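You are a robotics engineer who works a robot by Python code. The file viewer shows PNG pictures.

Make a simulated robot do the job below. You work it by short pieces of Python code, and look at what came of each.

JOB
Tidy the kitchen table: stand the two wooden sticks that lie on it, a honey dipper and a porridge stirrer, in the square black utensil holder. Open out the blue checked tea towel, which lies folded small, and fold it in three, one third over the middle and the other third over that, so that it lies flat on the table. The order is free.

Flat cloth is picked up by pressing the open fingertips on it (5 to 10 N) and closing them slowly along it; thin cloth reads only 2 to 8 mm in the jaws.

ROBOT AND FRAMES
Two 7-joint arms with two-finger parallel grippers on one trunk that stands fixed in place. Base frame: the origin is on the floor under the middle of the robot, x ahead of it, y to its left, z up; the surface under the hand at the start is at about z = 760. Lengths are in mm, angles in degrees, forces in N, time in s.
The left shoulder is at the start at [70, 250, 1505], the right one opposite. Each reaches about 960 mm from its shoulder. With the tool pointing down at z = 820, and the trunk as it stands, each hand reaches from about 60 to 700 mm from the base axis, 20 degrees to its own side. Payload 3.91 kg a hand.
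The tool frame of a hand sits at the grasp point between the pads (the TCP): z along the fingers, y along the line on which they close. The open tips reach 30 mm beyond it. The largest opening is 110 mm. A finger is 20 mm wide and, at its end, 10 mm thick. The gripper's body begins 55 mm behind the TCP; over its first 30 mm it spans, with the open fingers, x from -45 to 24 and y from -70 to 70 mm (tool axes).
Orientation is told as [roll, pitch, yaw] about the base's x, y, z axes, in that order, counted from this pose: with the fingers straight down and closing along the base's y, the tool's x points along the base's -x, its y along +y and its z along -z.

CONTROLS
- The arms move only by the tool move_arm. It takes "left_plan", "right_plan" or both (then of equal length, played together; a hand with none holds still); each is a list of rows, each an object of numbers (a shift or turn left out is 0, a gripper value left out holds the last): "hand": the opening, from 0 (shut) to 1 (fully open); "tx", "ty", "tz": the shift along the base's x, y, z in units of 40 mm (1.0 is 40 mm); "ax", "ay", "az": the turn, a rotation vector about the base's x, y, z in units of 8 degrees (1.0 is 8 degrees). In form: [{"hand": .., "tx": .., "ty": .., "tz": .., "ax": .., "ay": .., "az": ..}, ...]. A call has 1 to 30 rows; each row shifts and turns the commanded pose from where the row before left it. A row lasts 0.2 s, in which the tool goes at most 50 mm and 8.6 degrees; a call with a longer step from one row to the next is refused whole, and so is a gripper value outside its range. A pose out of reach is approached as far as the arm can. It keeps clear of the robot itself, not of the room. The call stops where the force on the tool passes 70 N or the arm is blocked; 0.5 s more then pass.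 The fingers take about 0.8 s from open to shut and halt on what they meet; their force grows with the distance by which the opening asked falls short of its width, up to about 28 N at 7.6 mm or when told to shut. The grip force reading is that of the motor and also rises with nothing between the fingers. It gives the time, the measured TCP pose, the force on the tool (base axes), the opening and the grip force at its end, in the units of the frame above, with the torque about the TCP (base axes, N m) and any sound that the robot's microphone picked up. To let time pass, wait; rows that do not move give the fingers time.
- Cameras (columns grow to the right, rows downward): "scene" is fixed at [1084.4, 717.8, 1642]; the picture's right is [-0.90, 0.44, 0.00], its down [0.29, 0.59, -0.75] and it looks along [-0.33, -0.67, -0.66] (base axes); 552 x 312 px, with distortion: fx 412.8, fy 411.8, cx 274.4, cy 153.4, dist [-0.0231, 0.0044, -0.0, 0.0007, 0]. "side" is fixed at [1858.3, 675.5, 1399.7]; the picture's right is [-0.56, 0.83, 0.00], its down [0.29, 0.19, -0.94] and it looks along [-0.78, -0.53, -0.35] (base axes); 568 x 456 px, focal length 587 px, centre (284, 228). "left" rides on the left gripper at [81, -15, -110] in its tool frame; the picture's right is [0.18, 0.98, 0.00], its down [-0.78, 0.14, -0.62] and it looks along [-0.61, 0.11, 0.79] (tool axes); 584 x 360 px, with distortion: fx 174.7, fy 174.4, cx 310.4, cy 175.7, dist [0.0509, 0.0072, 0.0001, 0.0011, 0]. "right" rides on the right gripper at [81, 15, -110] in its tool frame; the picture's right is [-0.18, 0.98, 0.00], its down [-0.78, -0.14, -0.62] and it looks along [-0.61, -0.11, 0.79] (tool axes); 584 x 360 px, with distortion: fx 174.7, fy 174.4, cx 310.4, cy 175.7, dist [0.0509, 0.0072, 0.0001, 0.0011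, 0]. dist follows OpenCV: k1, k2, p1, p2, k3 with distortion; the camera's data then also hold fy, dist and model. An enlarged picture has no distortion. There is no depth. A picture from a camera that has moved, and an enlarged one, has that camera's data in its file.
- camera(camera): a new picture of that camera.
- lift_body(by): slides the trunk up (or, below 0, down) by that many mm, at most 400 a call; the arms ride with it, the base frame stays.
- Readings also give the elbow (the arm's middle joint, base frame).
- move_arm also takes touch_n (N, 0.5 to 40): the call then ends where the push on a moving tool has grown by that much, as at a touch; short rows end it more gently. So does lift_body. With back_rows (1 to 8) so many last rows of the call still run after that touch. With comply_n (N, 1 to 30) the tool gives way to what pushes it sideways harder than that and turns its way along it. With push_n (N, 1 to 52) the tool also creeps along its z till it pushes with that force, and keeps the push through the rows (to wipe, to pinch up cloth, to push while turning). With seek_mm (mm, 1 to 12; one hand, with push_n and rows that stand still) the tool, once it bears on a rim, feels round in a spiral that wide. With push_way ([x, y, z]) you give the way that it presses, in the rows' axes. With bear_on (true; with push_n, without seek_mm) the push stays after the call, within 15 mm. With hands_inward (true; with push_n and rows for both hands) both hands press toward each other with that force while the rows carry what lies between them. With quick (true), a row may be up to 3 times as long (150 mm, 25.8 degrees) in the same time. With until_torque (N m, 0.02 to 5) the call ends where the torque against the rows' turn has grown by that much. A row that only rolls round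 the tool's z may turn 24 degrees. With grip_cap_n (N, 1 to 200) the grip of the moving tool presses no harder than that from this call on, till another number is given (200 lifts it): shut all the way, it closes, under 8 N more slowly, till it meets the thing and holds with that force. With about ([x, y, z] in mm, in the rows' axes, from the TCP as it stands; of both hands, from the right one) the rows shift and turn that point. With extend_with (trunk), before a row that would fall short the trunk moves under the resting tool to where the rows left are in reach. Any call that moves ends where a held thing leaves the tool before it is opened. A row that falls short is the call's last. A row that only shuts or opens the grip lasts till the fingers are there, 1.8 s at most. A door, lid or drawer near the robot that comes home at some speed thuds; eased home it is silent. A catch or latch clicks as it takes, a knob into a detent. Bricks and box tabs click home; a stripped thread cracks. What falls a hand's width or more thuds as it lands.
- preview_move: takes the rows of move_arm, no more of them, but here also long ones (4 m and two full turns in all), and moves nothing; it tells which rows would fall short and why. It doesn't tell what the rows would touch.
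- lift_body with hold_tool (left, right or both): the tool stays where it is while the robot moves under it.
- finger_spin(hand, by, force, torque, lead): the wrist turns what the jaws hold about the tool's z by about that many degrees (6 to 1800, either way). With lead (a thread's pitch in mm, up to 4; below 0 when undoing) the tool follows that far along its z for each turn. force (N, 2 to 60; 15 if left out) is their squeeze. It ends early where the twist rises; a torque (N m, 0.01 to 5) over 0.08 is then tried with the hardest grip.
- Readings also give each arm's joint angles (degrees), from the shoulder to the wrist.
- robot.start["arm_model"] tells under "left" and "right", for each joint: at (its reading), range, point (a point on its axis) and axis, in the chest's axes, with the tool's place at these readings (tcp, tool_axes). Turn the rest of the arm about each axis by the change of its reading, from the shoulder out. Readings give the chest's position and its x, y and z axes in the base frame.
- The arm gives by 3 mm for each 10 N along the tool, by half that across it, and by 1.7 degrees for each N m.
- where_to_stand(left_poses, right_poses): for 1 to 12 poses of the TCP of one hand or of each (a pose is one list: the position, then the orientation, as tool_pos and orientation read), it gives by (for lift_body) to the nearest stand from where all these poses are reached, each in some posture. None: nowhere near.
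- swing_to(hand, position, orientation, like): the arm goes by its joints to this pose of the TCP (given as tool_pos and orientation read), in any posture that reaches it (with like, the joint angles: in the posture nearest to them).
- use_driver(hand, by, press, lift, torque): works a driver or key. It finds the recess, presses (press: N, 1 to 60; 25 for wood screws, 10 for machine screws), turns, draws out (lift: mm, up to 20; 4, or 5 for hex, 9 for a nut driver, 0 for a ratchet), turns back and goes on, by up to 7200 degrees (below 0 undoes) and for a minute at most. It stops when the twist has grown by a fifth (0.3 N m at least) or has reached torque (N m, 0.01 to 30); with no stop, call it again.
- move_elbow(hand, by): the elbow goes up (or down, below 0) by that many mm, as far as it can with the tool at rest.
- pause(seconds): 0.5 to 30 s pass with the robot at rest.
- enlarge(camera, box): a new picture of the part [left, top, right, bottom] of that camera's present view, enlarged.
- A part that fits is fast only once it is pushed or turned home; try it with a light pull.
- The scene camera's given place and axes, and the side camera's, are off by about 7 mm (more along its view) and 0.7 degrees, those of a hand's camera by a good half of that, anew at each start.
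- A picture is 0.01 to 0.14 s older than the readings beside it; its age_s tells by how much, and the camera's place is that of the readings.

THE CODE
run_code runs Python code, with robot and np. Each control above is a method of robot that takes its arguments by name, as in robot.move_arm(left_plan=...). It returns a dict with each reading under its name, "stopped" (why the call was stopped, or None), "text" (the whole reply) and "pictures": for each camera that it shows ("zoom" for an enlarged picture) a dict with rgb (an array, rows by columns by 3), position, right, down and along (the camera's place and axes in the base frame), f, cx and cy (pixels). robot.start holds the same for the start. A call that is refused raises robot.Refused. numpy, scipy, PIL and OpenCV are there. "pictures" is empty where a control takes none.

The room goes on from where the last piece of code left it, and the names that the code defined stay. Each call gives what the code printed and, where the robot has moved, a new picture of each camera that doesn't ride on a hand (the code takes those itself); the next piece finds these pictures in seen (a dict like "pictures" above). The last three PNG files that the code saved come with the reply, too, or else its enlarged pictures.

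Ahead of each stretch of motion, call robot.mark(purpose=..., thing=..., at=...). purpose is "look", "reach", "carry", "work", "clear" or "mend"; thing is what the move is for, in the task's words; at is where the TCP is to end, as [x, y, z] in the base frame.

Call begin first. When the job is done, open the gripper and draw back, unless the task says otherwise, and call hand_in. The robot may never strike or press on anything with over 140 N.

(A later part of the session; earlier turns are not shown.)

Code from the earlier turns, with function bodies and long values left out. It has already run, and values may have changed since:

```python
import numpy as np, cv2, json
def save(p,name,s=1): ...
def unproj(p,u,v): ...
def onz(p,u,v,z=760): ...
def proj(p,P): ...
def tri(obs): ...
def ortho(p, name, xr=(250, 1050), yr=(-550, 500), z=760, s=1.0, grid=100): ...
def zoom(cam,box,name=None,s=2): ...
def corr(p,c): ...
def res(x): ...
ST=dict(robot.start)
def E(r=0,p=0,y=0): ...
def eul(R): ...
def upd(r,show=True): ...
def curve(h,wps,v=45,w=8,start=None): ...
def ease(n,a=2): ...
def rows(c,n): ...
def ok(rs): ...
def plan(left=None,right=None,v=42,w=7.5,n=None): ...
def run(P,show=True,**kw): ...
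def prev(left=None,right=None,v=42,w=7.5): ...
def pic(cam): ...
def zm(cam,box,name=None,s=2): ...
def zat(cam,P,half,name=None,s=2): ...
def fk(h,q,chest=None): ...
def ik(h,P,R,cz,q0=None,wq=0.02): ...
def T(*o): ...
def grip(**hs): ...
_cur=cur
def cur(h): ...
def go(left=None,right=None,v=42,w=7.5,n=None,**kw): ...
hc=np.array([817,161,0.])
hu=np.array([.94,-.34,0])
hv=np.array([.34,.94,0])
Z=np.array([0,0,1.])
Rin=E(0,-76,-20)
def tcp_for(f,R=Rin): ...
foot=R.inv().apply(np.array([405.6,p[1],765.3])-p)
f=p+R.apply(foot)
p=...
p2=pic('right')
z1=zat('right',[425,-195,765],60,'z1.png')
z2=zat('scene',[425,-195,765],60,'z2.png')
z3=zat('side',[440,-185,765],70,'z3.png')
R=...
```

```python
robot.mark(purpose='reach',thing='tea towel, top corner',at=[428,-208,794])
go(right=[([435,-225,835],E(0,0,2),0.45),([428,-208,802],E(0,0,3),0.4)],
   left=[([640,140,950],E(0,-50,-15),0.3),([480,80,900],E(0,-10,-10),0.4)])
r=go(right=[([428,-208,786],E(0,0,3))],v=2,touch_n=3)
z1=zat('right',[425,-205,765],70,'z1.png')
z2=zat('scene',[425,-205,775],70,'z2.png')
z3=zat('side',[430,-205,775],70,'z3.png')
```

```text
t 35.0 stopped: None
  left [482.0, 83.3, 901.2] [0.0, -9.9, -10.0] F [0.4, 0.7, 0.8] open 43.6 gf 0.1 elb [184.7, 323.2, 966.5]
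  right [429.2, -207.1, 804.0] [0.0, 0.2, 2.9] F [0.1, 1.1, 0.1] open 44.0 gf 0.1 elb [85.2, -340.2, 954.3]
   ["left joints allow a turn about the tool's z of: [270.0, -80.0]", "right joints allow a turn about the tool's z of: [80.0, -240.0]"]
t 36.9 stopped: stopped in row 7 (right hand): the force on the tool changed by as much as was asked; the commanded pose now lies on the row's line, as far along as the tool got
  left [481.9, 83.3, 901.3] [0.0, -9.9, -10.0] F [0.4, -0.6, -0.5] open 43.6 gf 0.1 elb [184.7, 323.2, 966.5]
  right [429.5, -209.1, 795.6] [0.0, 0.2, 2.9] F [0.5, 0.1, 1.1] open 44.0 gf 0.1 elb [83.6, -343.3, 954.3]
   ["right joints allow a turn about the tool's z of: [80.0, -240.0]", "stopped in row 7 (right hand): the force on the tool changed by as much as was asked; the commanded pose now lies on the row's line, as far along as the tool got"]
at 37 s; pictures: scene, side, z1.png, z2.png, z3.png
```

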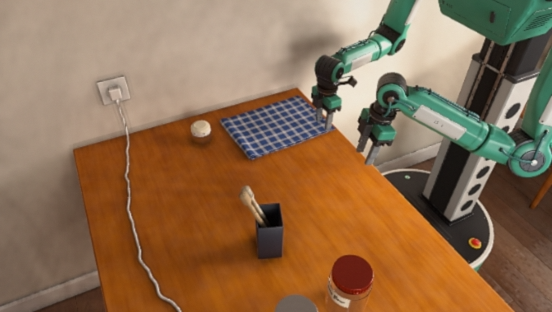

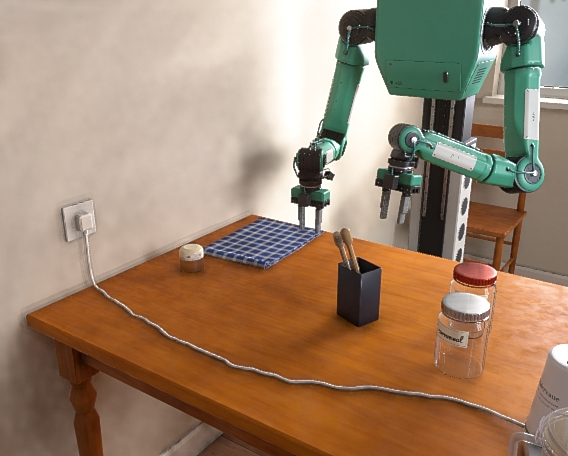

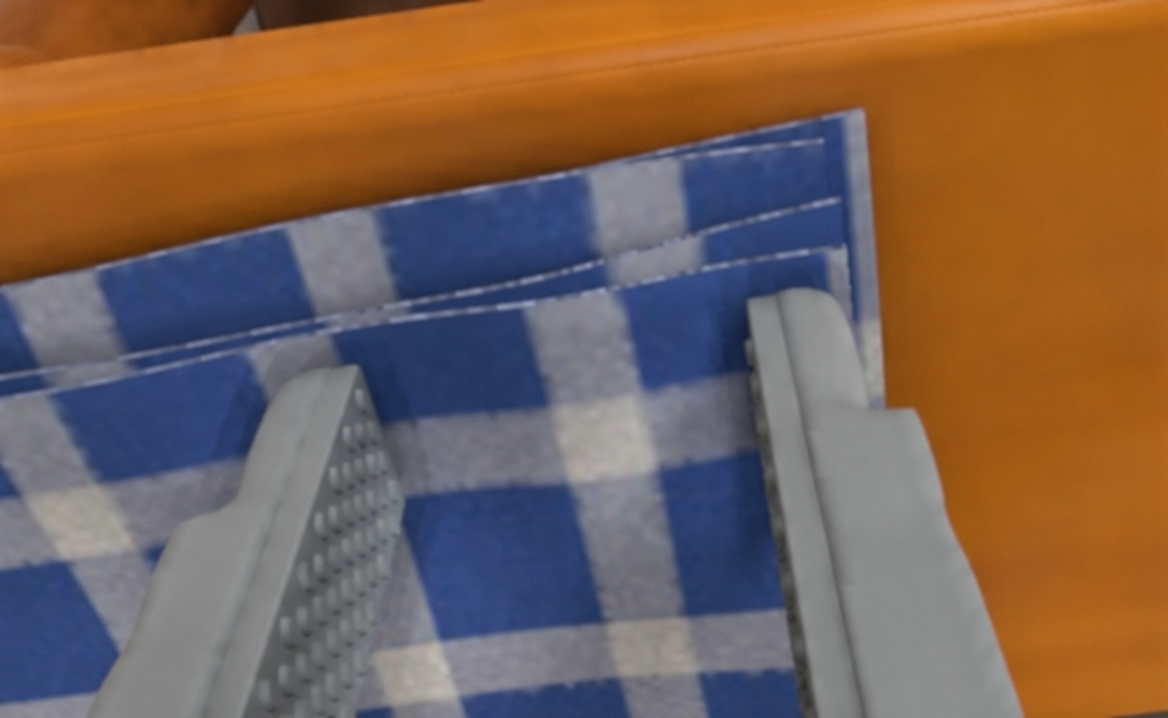

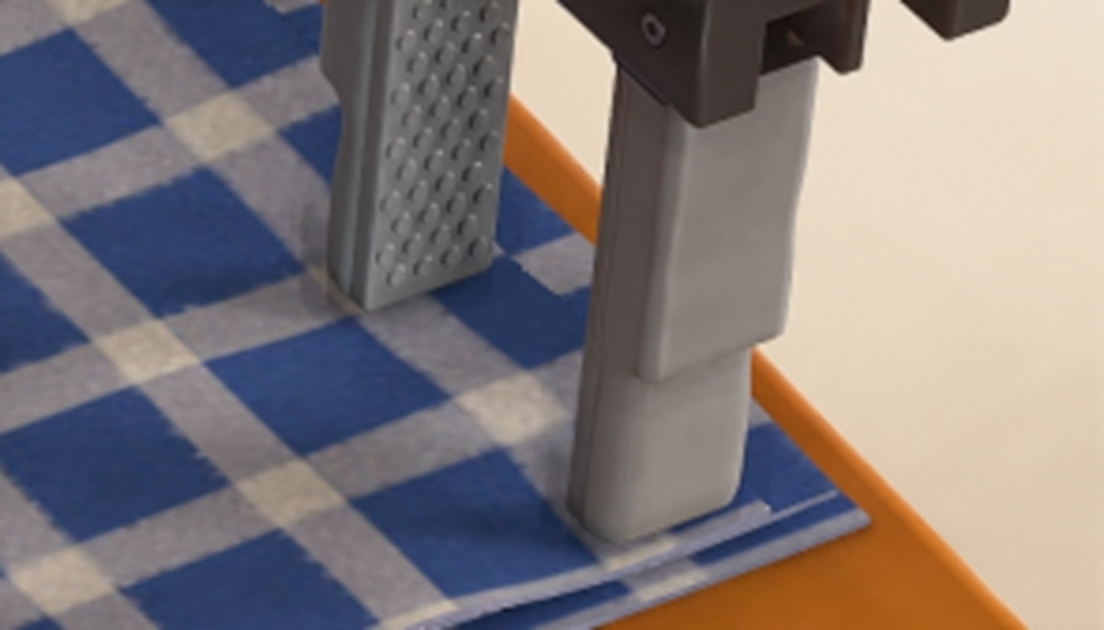

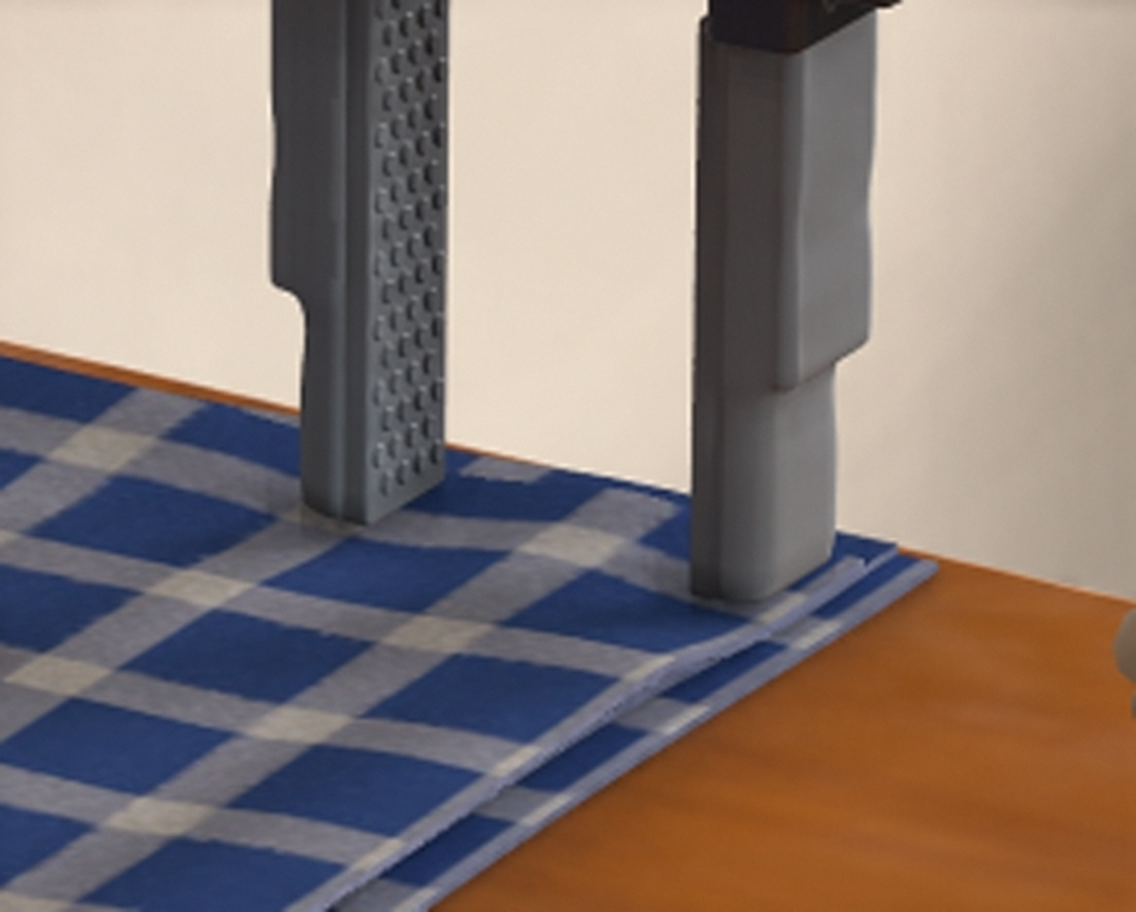

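```python
robot.mark(purpose='work',thing='tea towel, pinch the top corner',at=[430,-220,795])
def closing(o0,o1,n,shift=(0,0,0)):
    return [dict(hand=float(max(0,(o0+(o1-o0)*(i+1)/n)/110)),tx=shift[0]/n/40,ty=shift[1]/n/40,tz=shift[2]/n/40) for i in range(n)]
run({'right_plan':closing(44,24,5,(0.3,-6,-0.3))})
z1=zat('right',[425,-205,765],70,'z1.png')
z2=zat('scene',[425,-205,775],70,'z2.png')
z3=zat('side',[430,-205,775],70,'z3.png')
```

```text
t 38.3 stopped: None
  left [481.9, 83.5, 901.3] [0.0, -9.9, -10.0] F [0.6, 0.3, 0.0] open 43.6 gf 0.0 elb [184.7, 323.2, 966.5]
  right [427.9, -213.6, 795.2] [-0.1, -0.1, 2.8] F [0.9, 0.7, 2.0] open 23.0 gf 0.5 elb [78.2, -344.4, 953.9]
   ["right joints allow a turn about the tool's z of: [80.0, -230.0]"]
at 38 s; pictures: scene, side, z1.png, z2.png, z3.png
```

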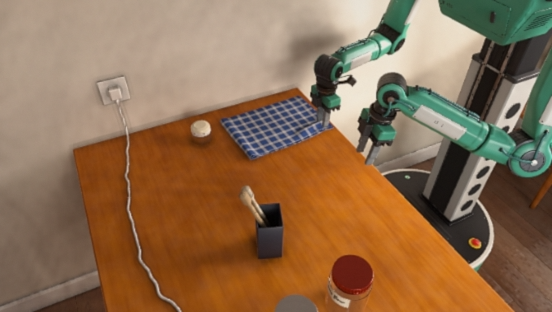

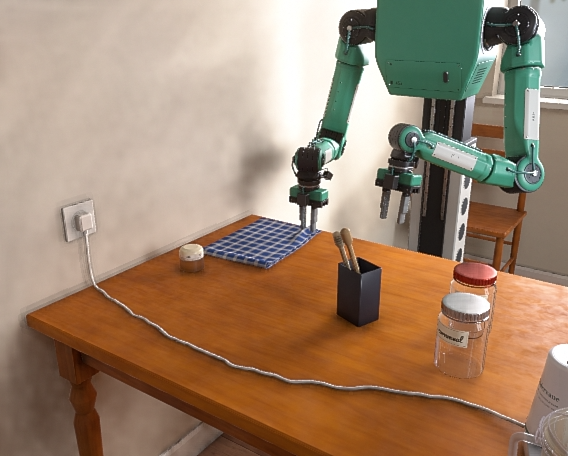

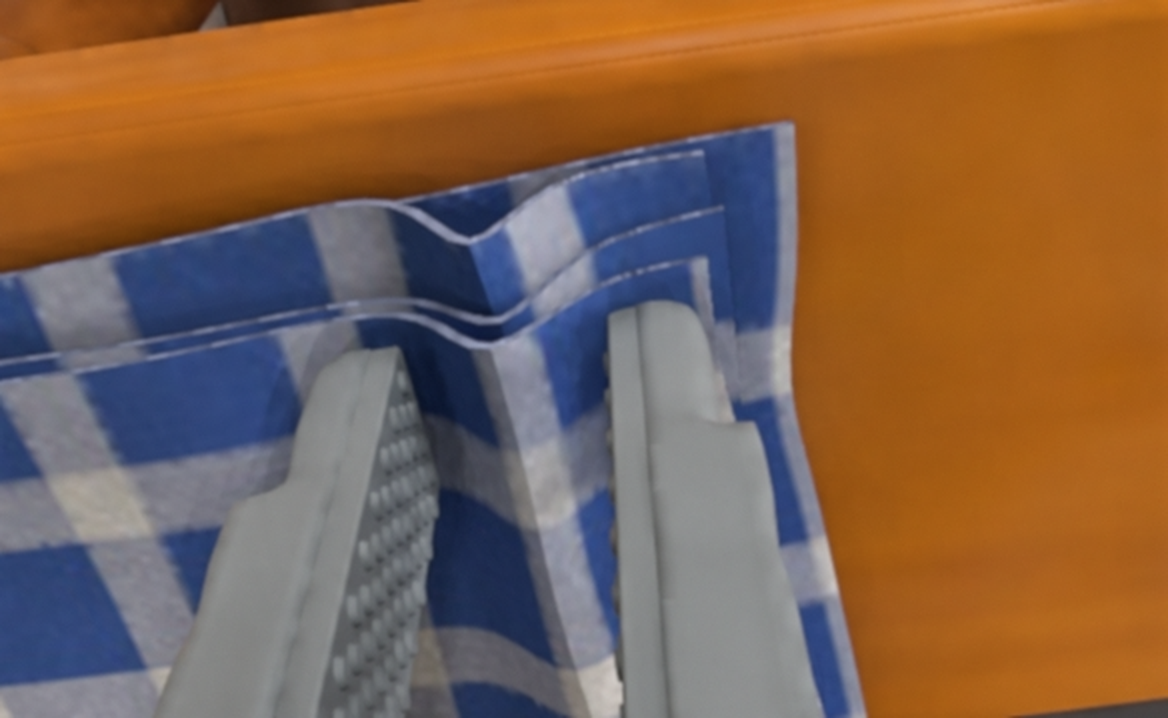

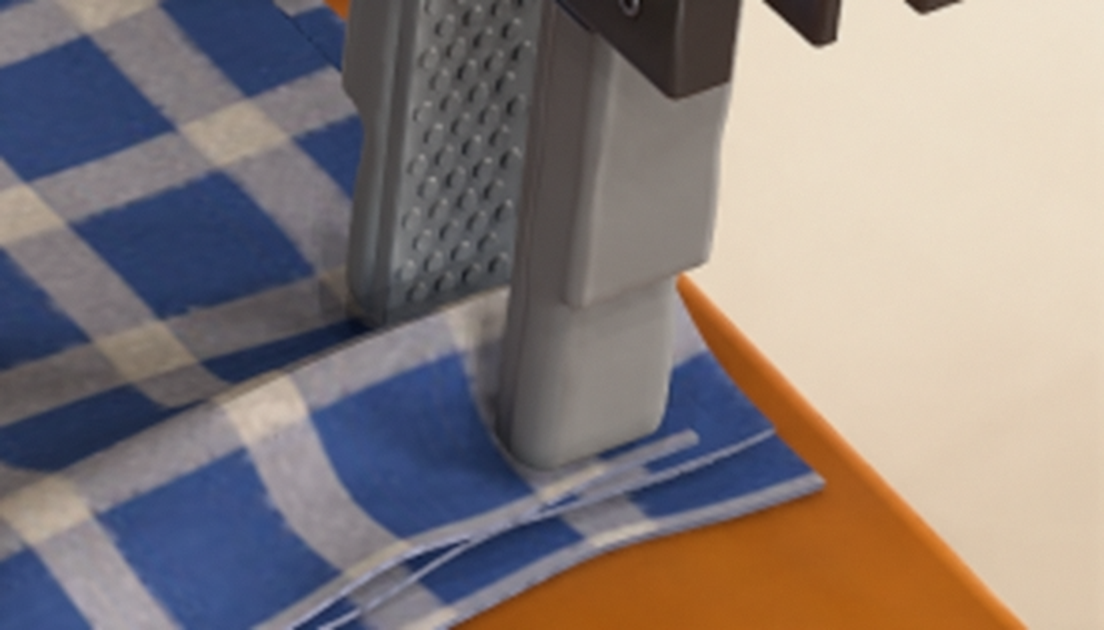

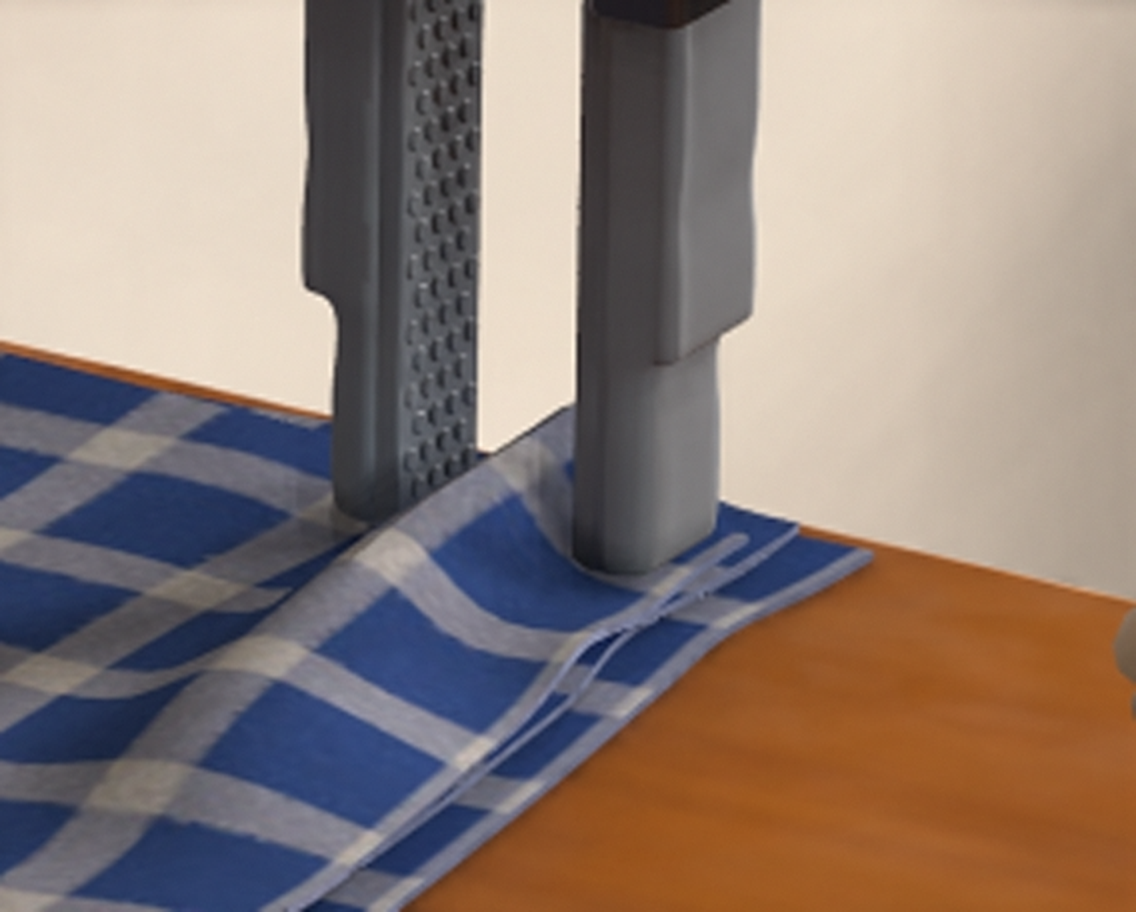

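```python
run({'right_plan':closing(24,14,3,(0.2,-3,0.9))})
def look3(P,h='right',half=70):
    global z1,z2,z3
    z1=zat(h,P,half,'z1.png'); z2=zat('scene',P,half,'z2.png'); z3=zat('side',P,half,'z3.png')
look3([425,-212,770])
```

```text
t 39.0 stopped: None
  left [482.0, 83.3, 901.3] [0.0, -9.9, -10.0] F [0.4, -0.5, -0.2] open 43.6 gf 0.0 elb [184.7, 323.2, 966.5]
  right [429.1, -217.8, 795.4] [0.0, 0.0, 2.8] F [1.4, 0.3, 0.7] open 13.6 gf 0.9 elb [81.6, -343.7, 955.2]
   ["right joints allow a turn about the tool's z of: [90.0, -230.0]"]
at 39 s; pictures: scene, side, z1.png, z2.png, z3.png
```

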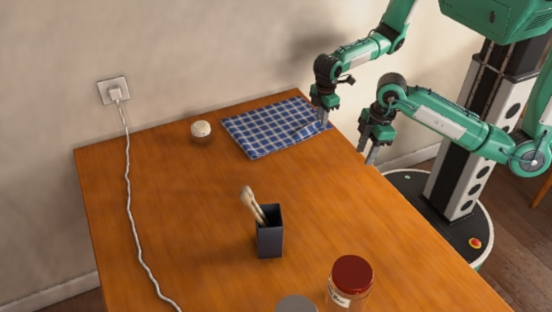

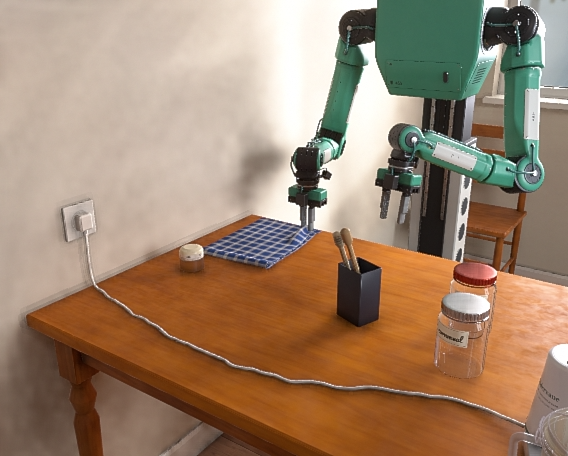

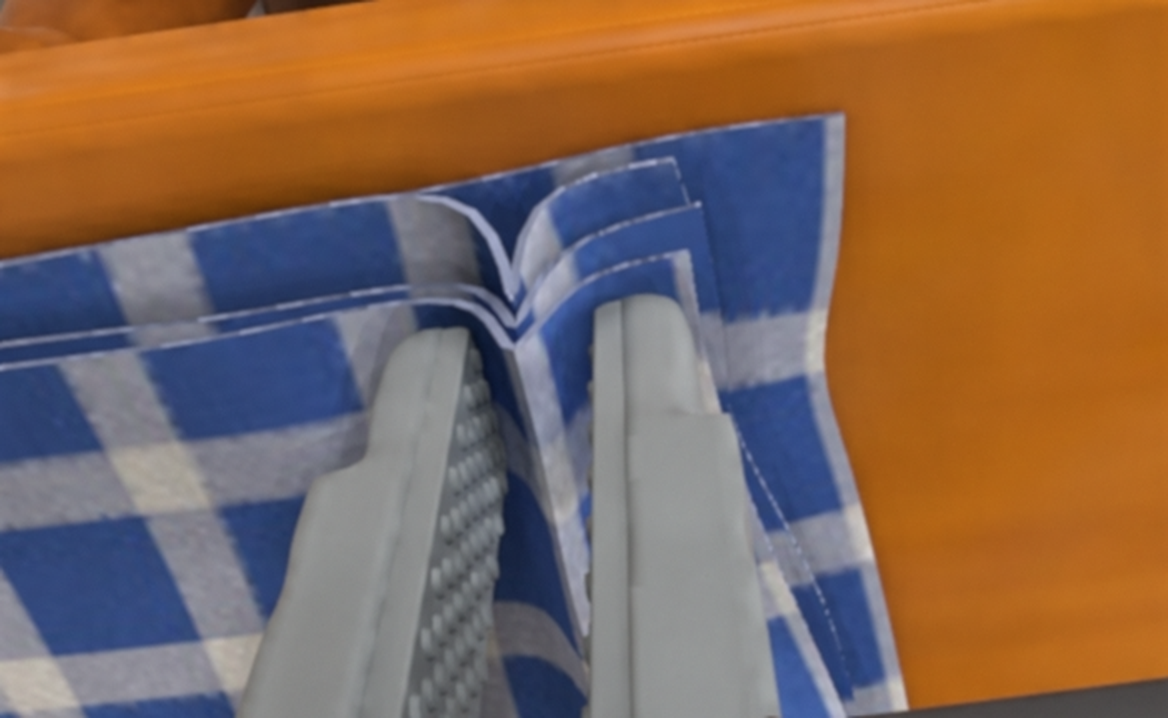

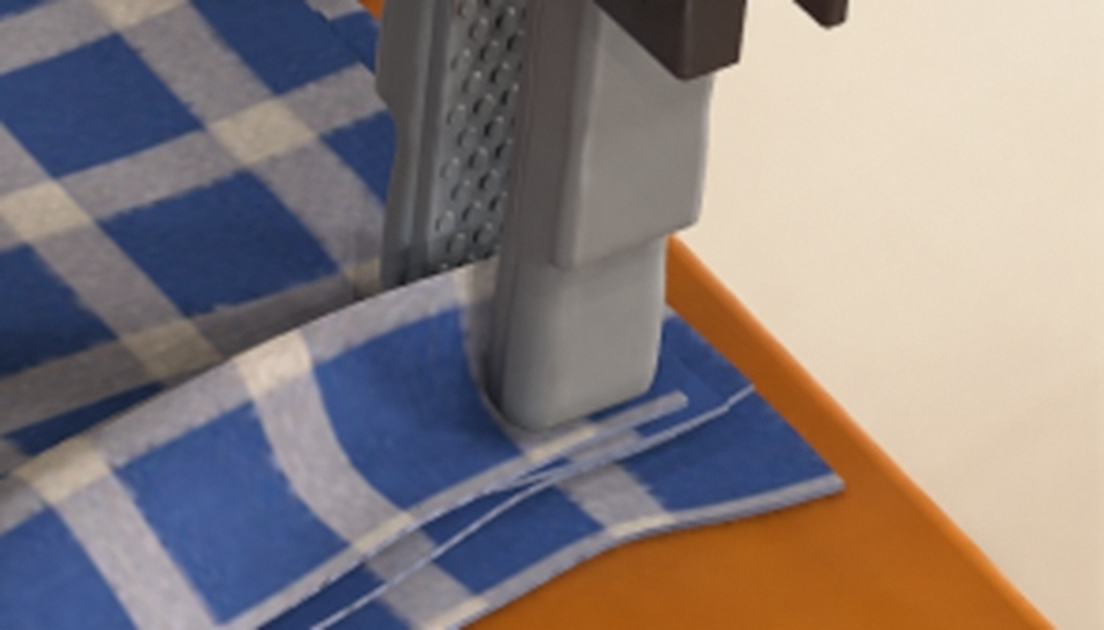

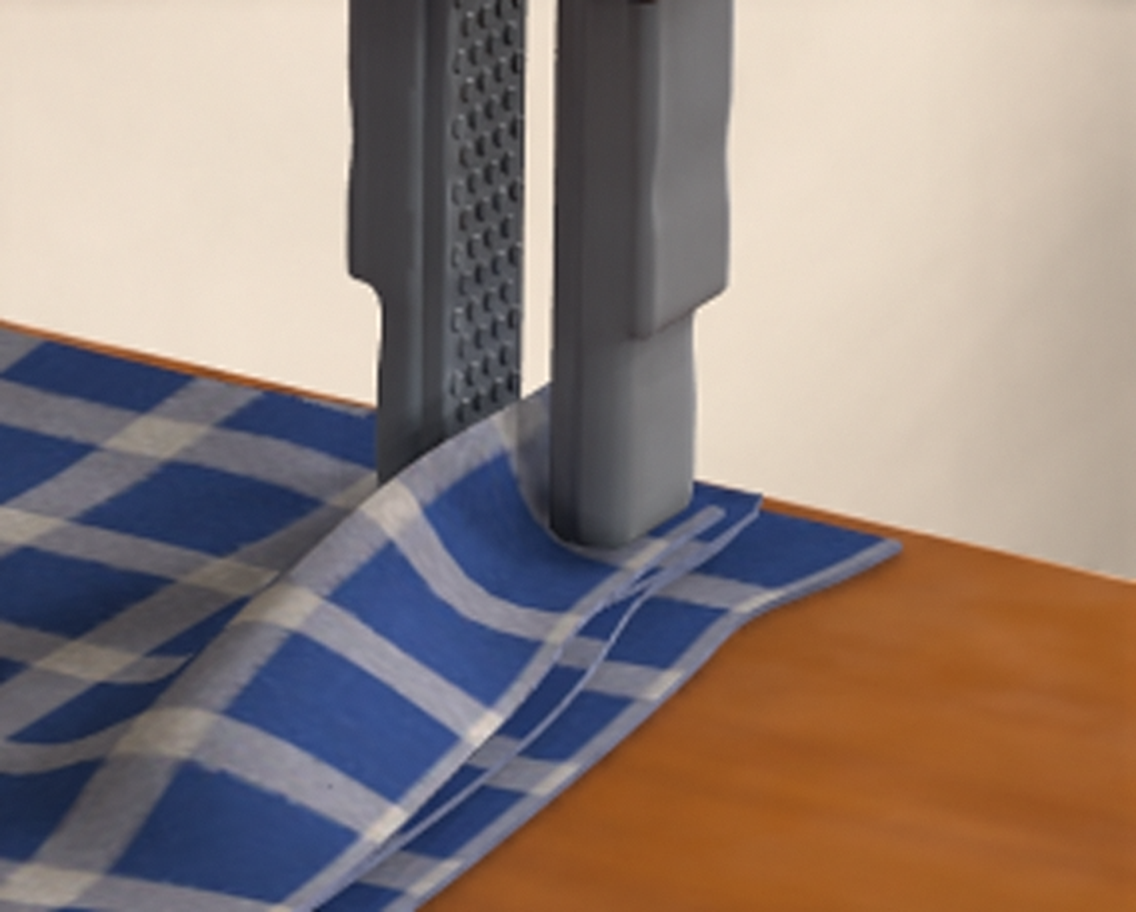

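```python
run({'right_plan':[dict(hand=10/110),dict(),dict(tz=0.08),dict(tz=0.08)]})
look3([425,-212,773])
```

```text
t 40.4 stopped: None
  left [482.0, 83.3, 901.4] [0.0, -9.9, -10.0] F [-0.1, 0.5, -0.4] open 43.6 gf 0.0 elb [184.7, 323.2, 966.5]
  right [427.8, -217.3, 800.8] [0.0, 0.0, 2.8] F [0.8, -0.2, -0.3] open 9.1 gf 1.2 elb [81.6, -343.7, 955.2]
   ["right joints allow a turn about the tool's z of: [90.0, -230.0]"]
at 40 s; pictures: scene, side, z1.png, z2.png, z3.png
```

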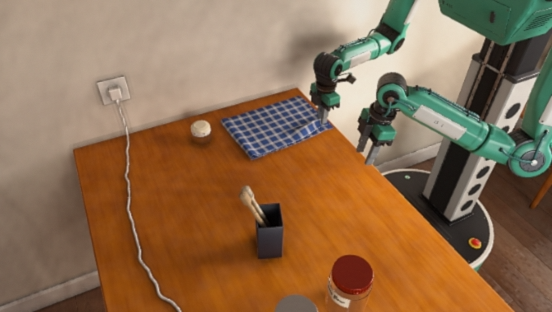

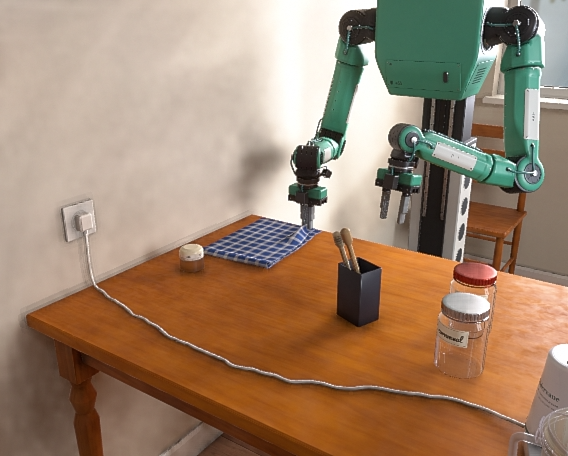

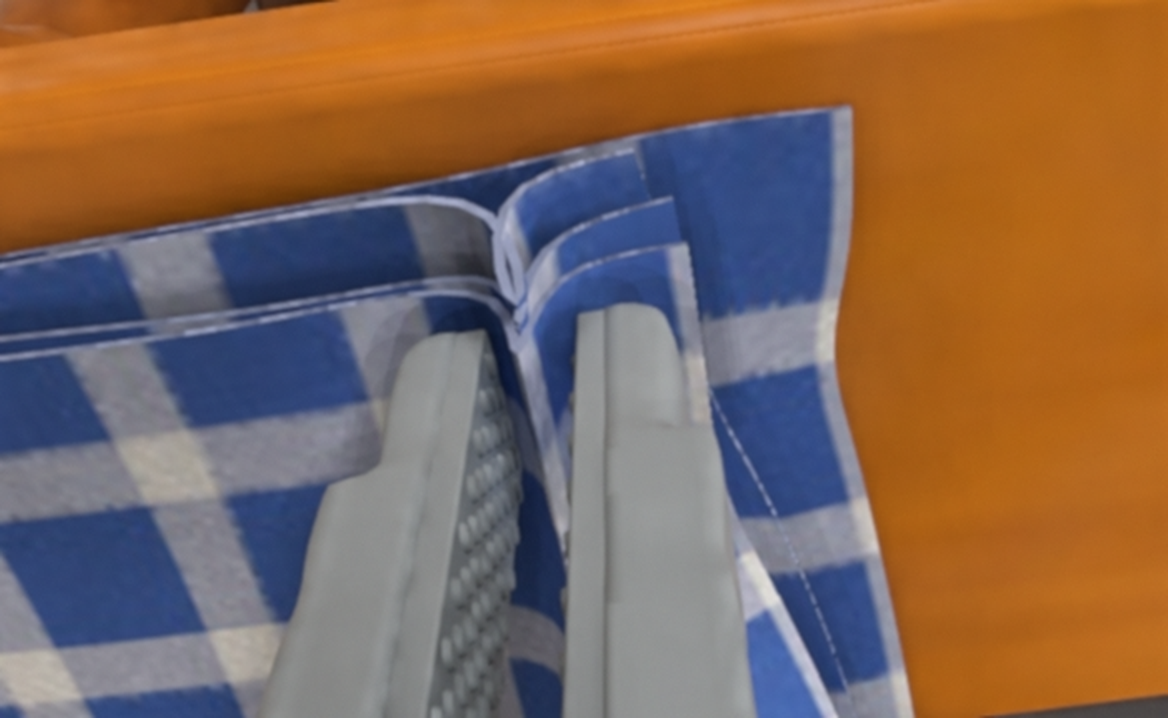

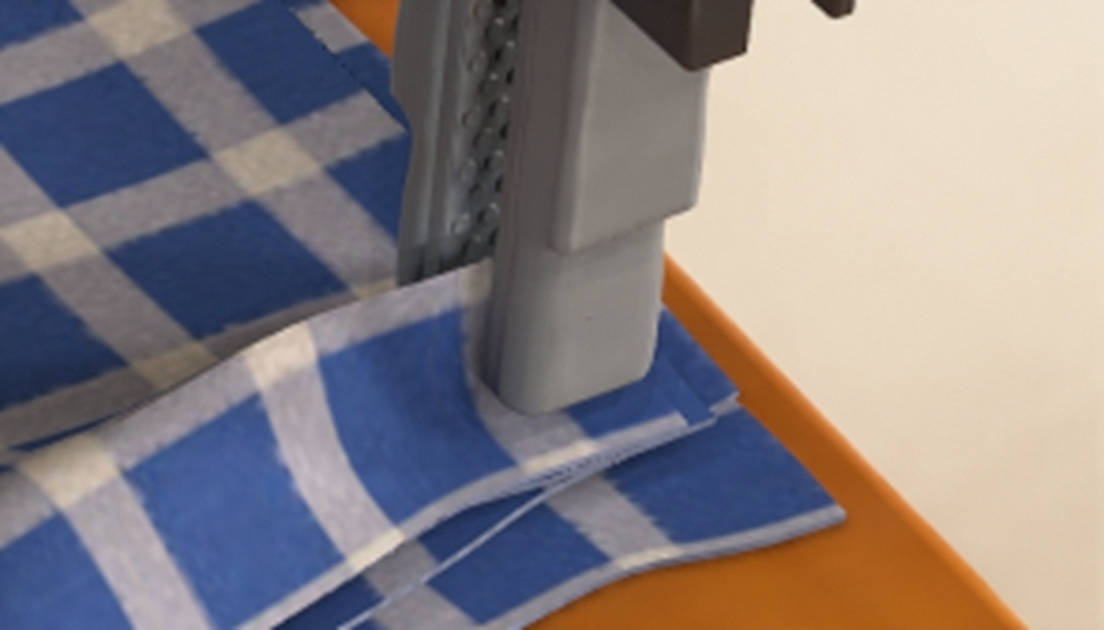

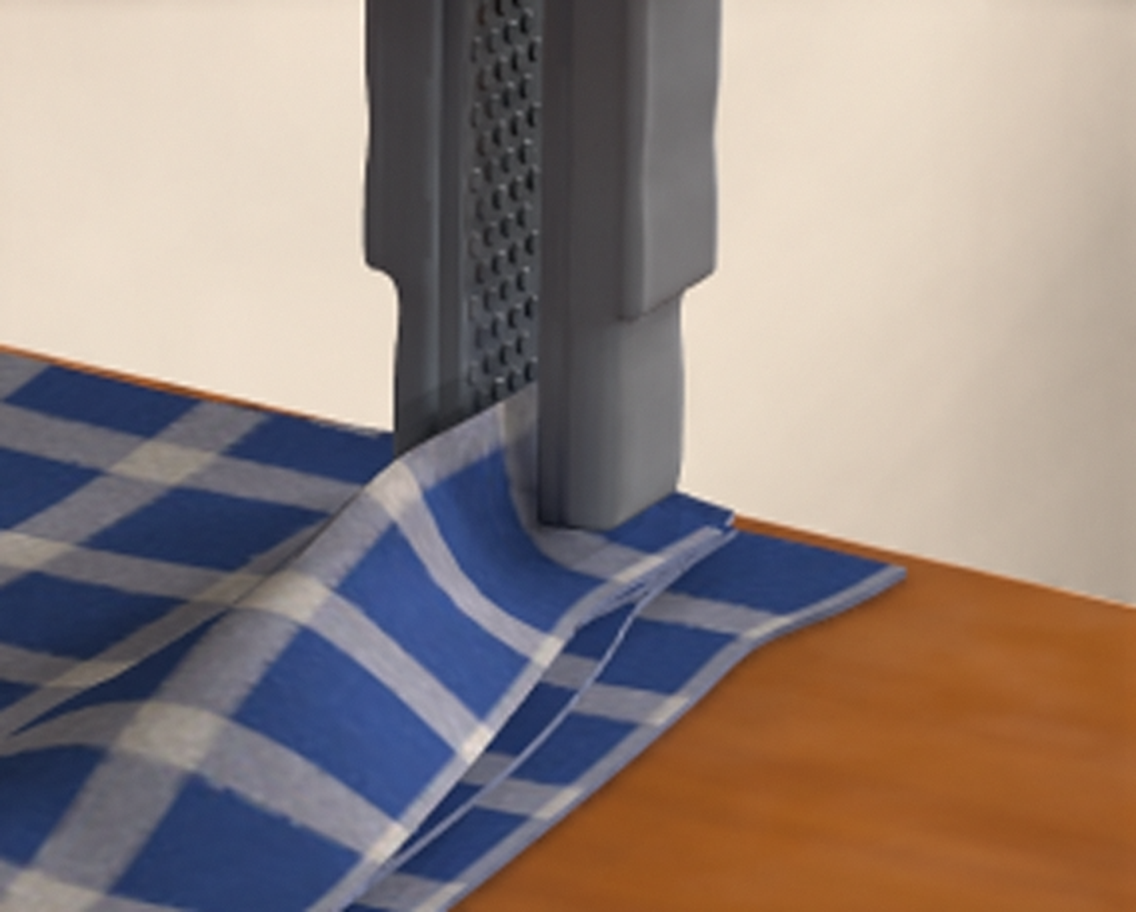

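```python
def oz(p,u,v,z): return onz(p,u/2-.25,v/2-.25,z).round(1)
print('L4 base in',oz(z1,450,291,767),'out',oz(z1,620,254,767),'corner',oz(z1,690,243,767))
print('L3 base in',oz(z1,450,277,765.5),'out',oz(z1,610,214,765.5),'corner',oz(z1,672,198,765.5))
print('L2 base in',oz(z1,420,200,764),'out',oz(z1,590,161,764),'corner',oz(z1,637,149,764))
print('L1 corner',oz(z1,850,106,761))
print('L4 corner',T((z1,690,243),(z2,688,420),(z3,722,530)))
print('L1 corner',T((z1,850,106),(z2,845,512),(z3,905,570)))
for z in(776,780,784): print(z,'crests',oz(z1,515,347,z),oz(z1,518,325,z),oz(z1,515,303,z))
print('finger tips',oz(z1,487,331,770.8),oz(z1,578,314,770.8))
zz=zat('right',[412,-216,775],25,'z1.png')
```

```text
L4 base in [ 417.1 -227.2  767. ] out [ 415.1 -206.8  767. ] corner [ 414.8 -198.6  767. ]
L3 base in [ 416.  -227.1  765.5] out [ 410.8 -207.4  765.5] corner [ 409.9 -200.1  765.5]
L2 base in [ 406.9 -228.9  764. ] out [ 405.  -208.9  764. ] corner [ 404.3 -203.5  764. ]
L1 corner [ 403.7 -179.3  761. ]
L4 corner (array([ 415.29323392, -198.24334706,  765.50467885]), [array([ 1.4, -1. ]), array([0.5, 1. ]), array([-2.1, -0.8])])
L1 corner (array([ 403.61927754, -178.79761777,  760.5221726 ]), [array([ 1.8, -1.3]), array([0.5, 0.8]), array([-2.4, -0.4])])
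776 crests [ 420.7 -219.5  776. ] [ 418.1 -218.7  776. ] [ 415.4 -218.6  776. ]
780 crests [ 418.7 -219.   780. ] [ 416.1 -218.2  780. ] [ 413.5 -218.1  780. ]
784 crests [ 416.7 -218.4  784. ] [ 414.2 -217.7  784. ] [ 411.7 -217.5  784. ]
finger tips [ 420.9 -223.2  770.8] [ 420.1 -212.3  770.8]
at 40 s; pictures: z1.png
```

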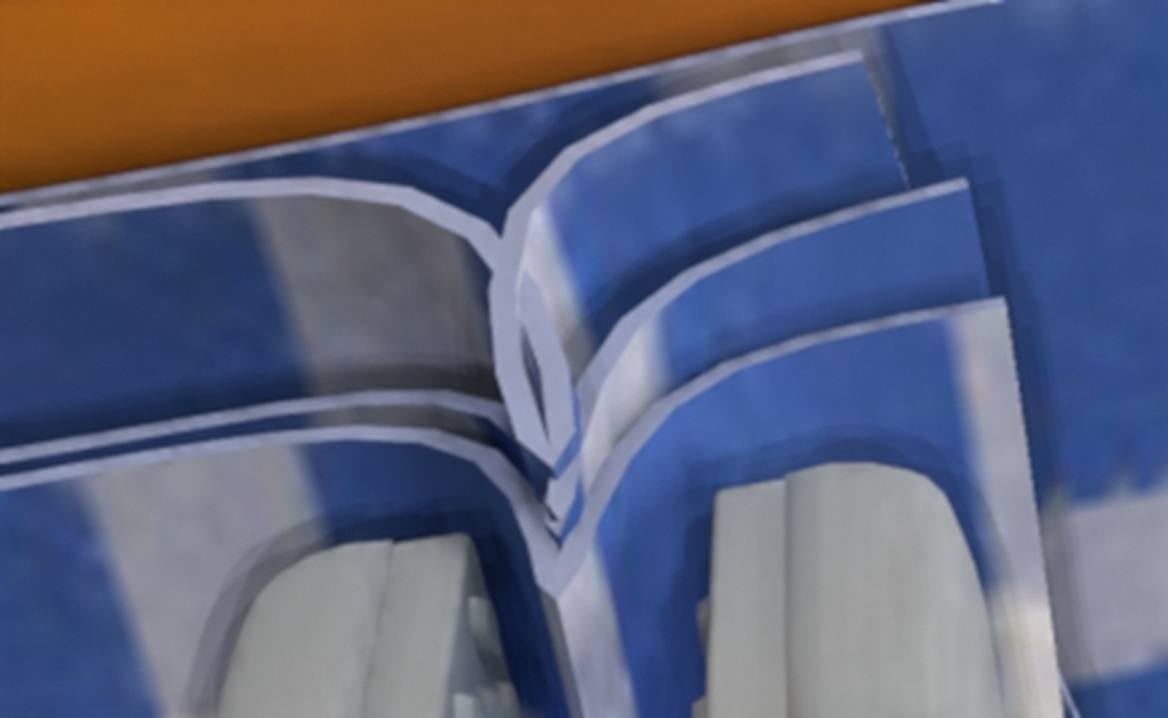

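```python
run({'right_plan':[dict(hand=14/110),dict(tx=-0.15),dict(tx=-0.2,ty=-0.02),dict(tx=-0.2),dict(tx=-0.13,tz=-0.06),dict(tx=-0.02,tz=-0.05)]})
z1=zat('right',[408,-216,772],35,'z1.png'); z2=zat('scene',[410,-212,775],45,'z2.png'); z3=zat('side',[410,-212,775],50,'z3.png')
```

```text
t 46.6 stopped: None
  left [481.9, 83.3, 901.4] [0.0, -9.9, -10.0] F [-0.3, -0.5, 0.1] open 43.6 gf 0.0 elb [184.7, 323.2, 966.5]
  right [400.8, -218.8, 797.8] [0.0, 0.0, 2.8] F [0.3, -0.5, 0.4] open 14.0 gf 0.2 elb [53.0, -348.6, 957.8]
   ["right joints allow a turn about the tool's z of: [80.0, -240.0]"]
at 47 s; pictures: scene, side, z1.png, z2.png, z3.png
```

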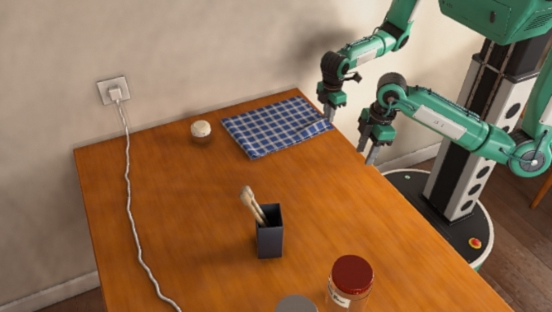

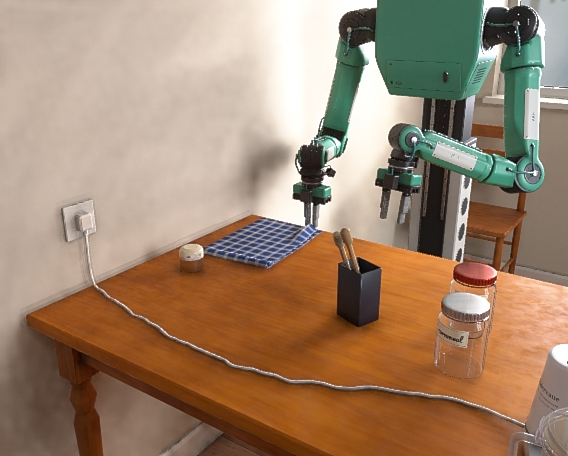

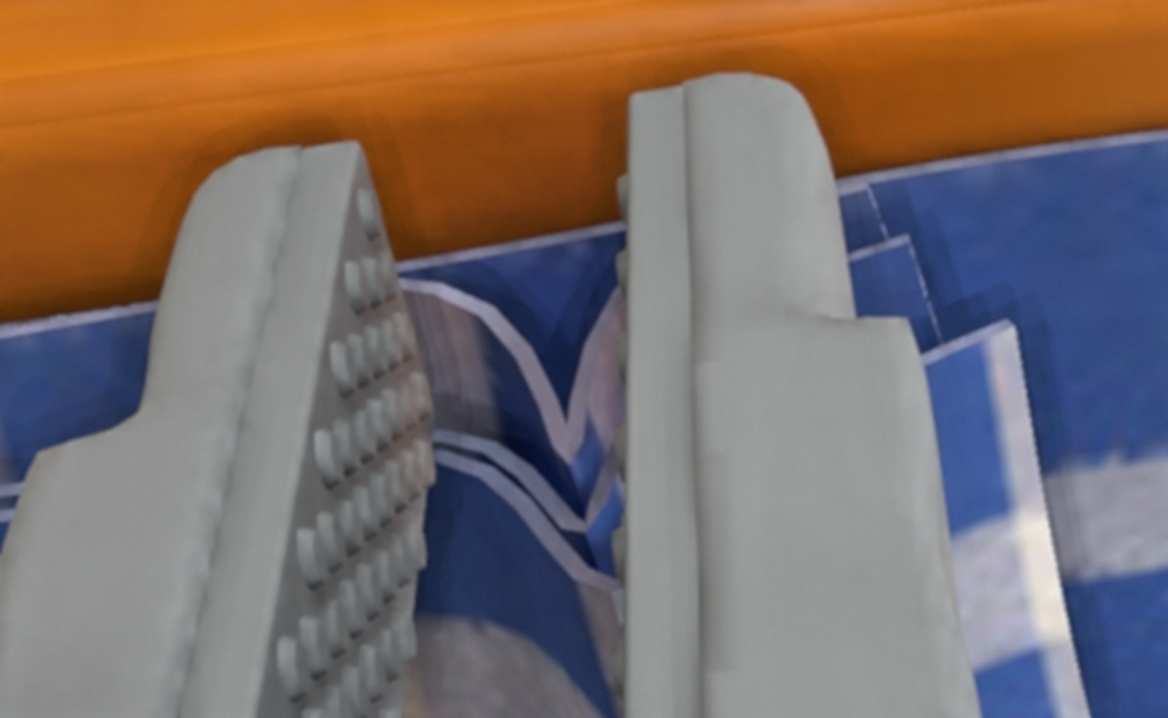

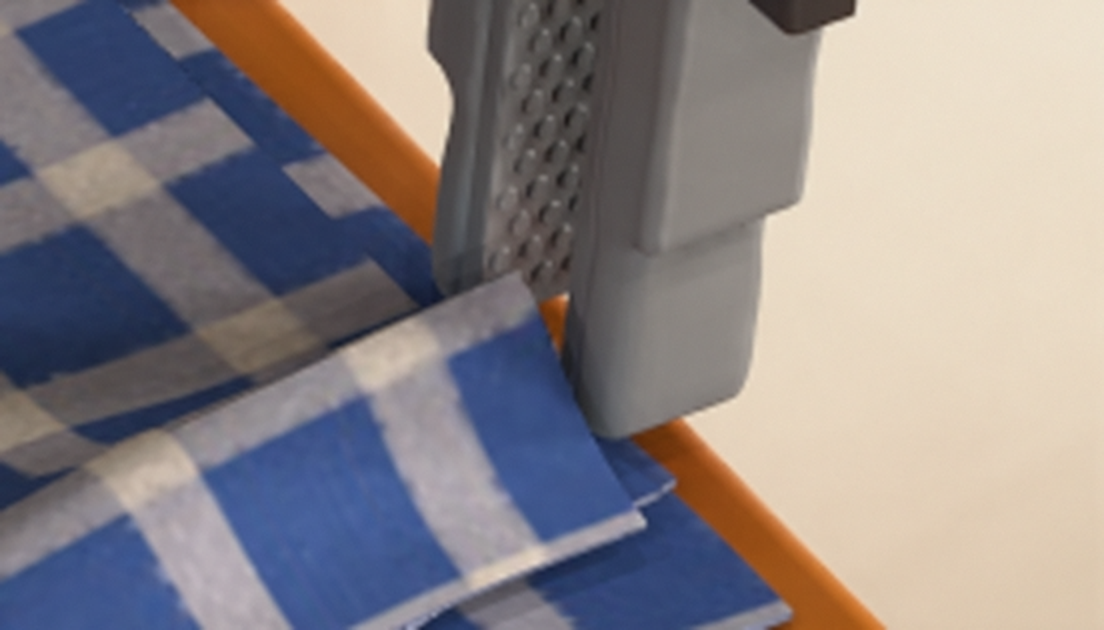

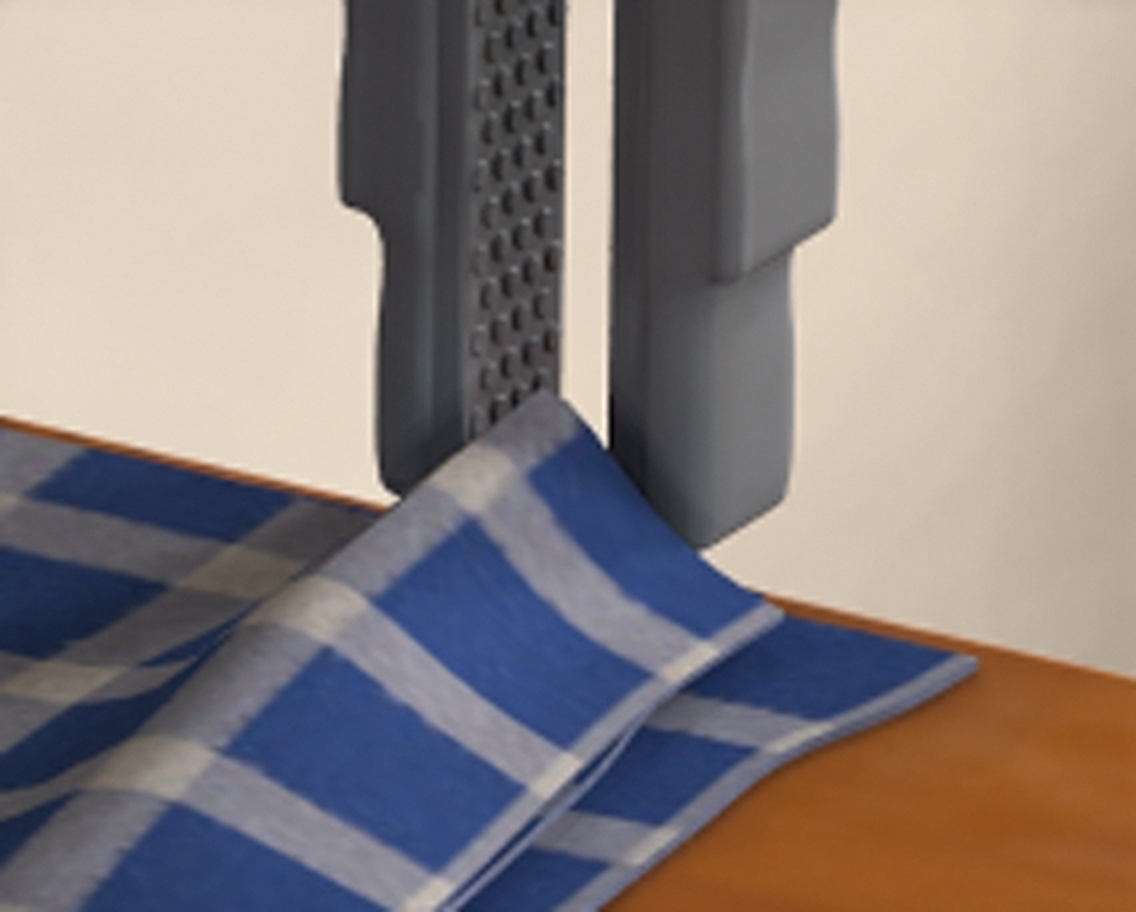

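```python
print('L2 corner',oz(z1,868,183,763.5),'L2 in',oz(z1,410,283,764),'L2 crest',oz(z1,570,460,776))
print('L3 corner',oz(z1,908,237,765.5),T((z1,908,237),(z2,675,483)),'L3 in',oz(z1,440,433,765.5),'crest',oz(z1,585,528,779))
print('L4 corner',T((z1,1012,322),(z2,646,520),(z3,783,612)),'crest',T((z1,615,585),(z2,520,272),(z3,550,393)))
p,R,o=_cur('right')
for sy in(1,-1):
    for sx in(1,-1):
        P=p+R.apply([10*sx,7*sy,-30]); print(sy,sx,P.round(1),(proj(z1,P[None])*2).round(),(proj(z2,P[None])*2).round(),(proj(z3,P[None])*2).round())
```

```text
L2 corner [ 402.6 -198.1  763.5] L2 in [ 405.5 -226.7  764. ] L2 crest [ 411.9 -217.4  776. ]
L3 corner [ 405.4 -196.   765.5] (array([ 405.52700927, -195.56244805,  764.52564621]), [array([ 3.5, -3.8]), array([-2.5, -1.1])]) L3 in [ 415.6 -226.6  765.5] crest [ 414.8 -216.9  779. ]
L4 corner (array([ 412.22712981, -189.62808748,  765.13973299]), [array([ 3.4, -1.8]), array([1. , 1.3]), array([-3.5, -1.2])]) crest (array([ 415.28698191, -214.47296326,  783.59724014]), [array([ 5.9, -4.4]), array([0.6, 1.4]), array([-4.8, -2.7])])
1 1 [ 410.4 -211.3  767.8] [[668. 355.]] [[560. 391.]] [[593. 534.]]
1 -1 [ 390.5 -212.3  767.8] [[607.  57.]] [[706. 338.]] [[693. 472.]]
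-1 1 [ 411.1 -225.3  767.8] [[445. 390.]] [[488. 324.]] [[466. 507.]]
-1 -1 [ 391.2 -226.3  767.8] [[367.  98.]] [[634. 272.]] [[567. 446.]]
at 47 s; pictures: none, as the robot has not moved
```

```python
run({'right_plan':[dict(tz=-0.06,tx=0.01),dict(tz=-0.03),dict(hand=9/110),dict(hand=4/110),dict(hand=0.0),dict()]})
z1=zat('right',[408,-216,772],35,'z1.png')
go(right=[(np.array(ST['right_tool_pos'])+[0,-3,25],None)],v=10)
z2=zat('scene',[410,-212,785],60,'z2.png'); z3=zat('right',[410,-216,785],50,'z3.png')
```

```text
t 48.7 stopped: None
  left [481.9, 83.3, 901.4] [0.0, -9.9, -10.0] F [0.1, 0.2, 0.4] open 43.6 gf 0.1 elb [184.7, 323.2, 966.5]
  right [400.4, -216.4, 794.1] [-0.1, -0.3, 2.8] F [0.8, 0.1, 0.7] open 2.5 gf 28.3 elb [53.1, -350.5, 957.4]
   ["right joints allow a turn about the tool's z of: [80.0, -270.0]"]
t 50.2 stopped: None
  left [481.9, 83.3, 901.4] [0.0, -9.9, -10.0] F [-0.1, 0.9, -1.0] open 43.6 gf 0.1 elb [184.7, 323.2, 966.5]
  right [400.8, -221.1, 818.0] [-0.1, -0.2, 2.8] F [0.0, 0.1, 0.4] open 2.5 gf 27.8 elb [54.2, -353.8, 959.6]
   ["right joints allow a turn about the tool's z of: [80.0, -240.0]"]
at 50 s; pictures: scene, side, z1.png, z2.png, z3.png
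```

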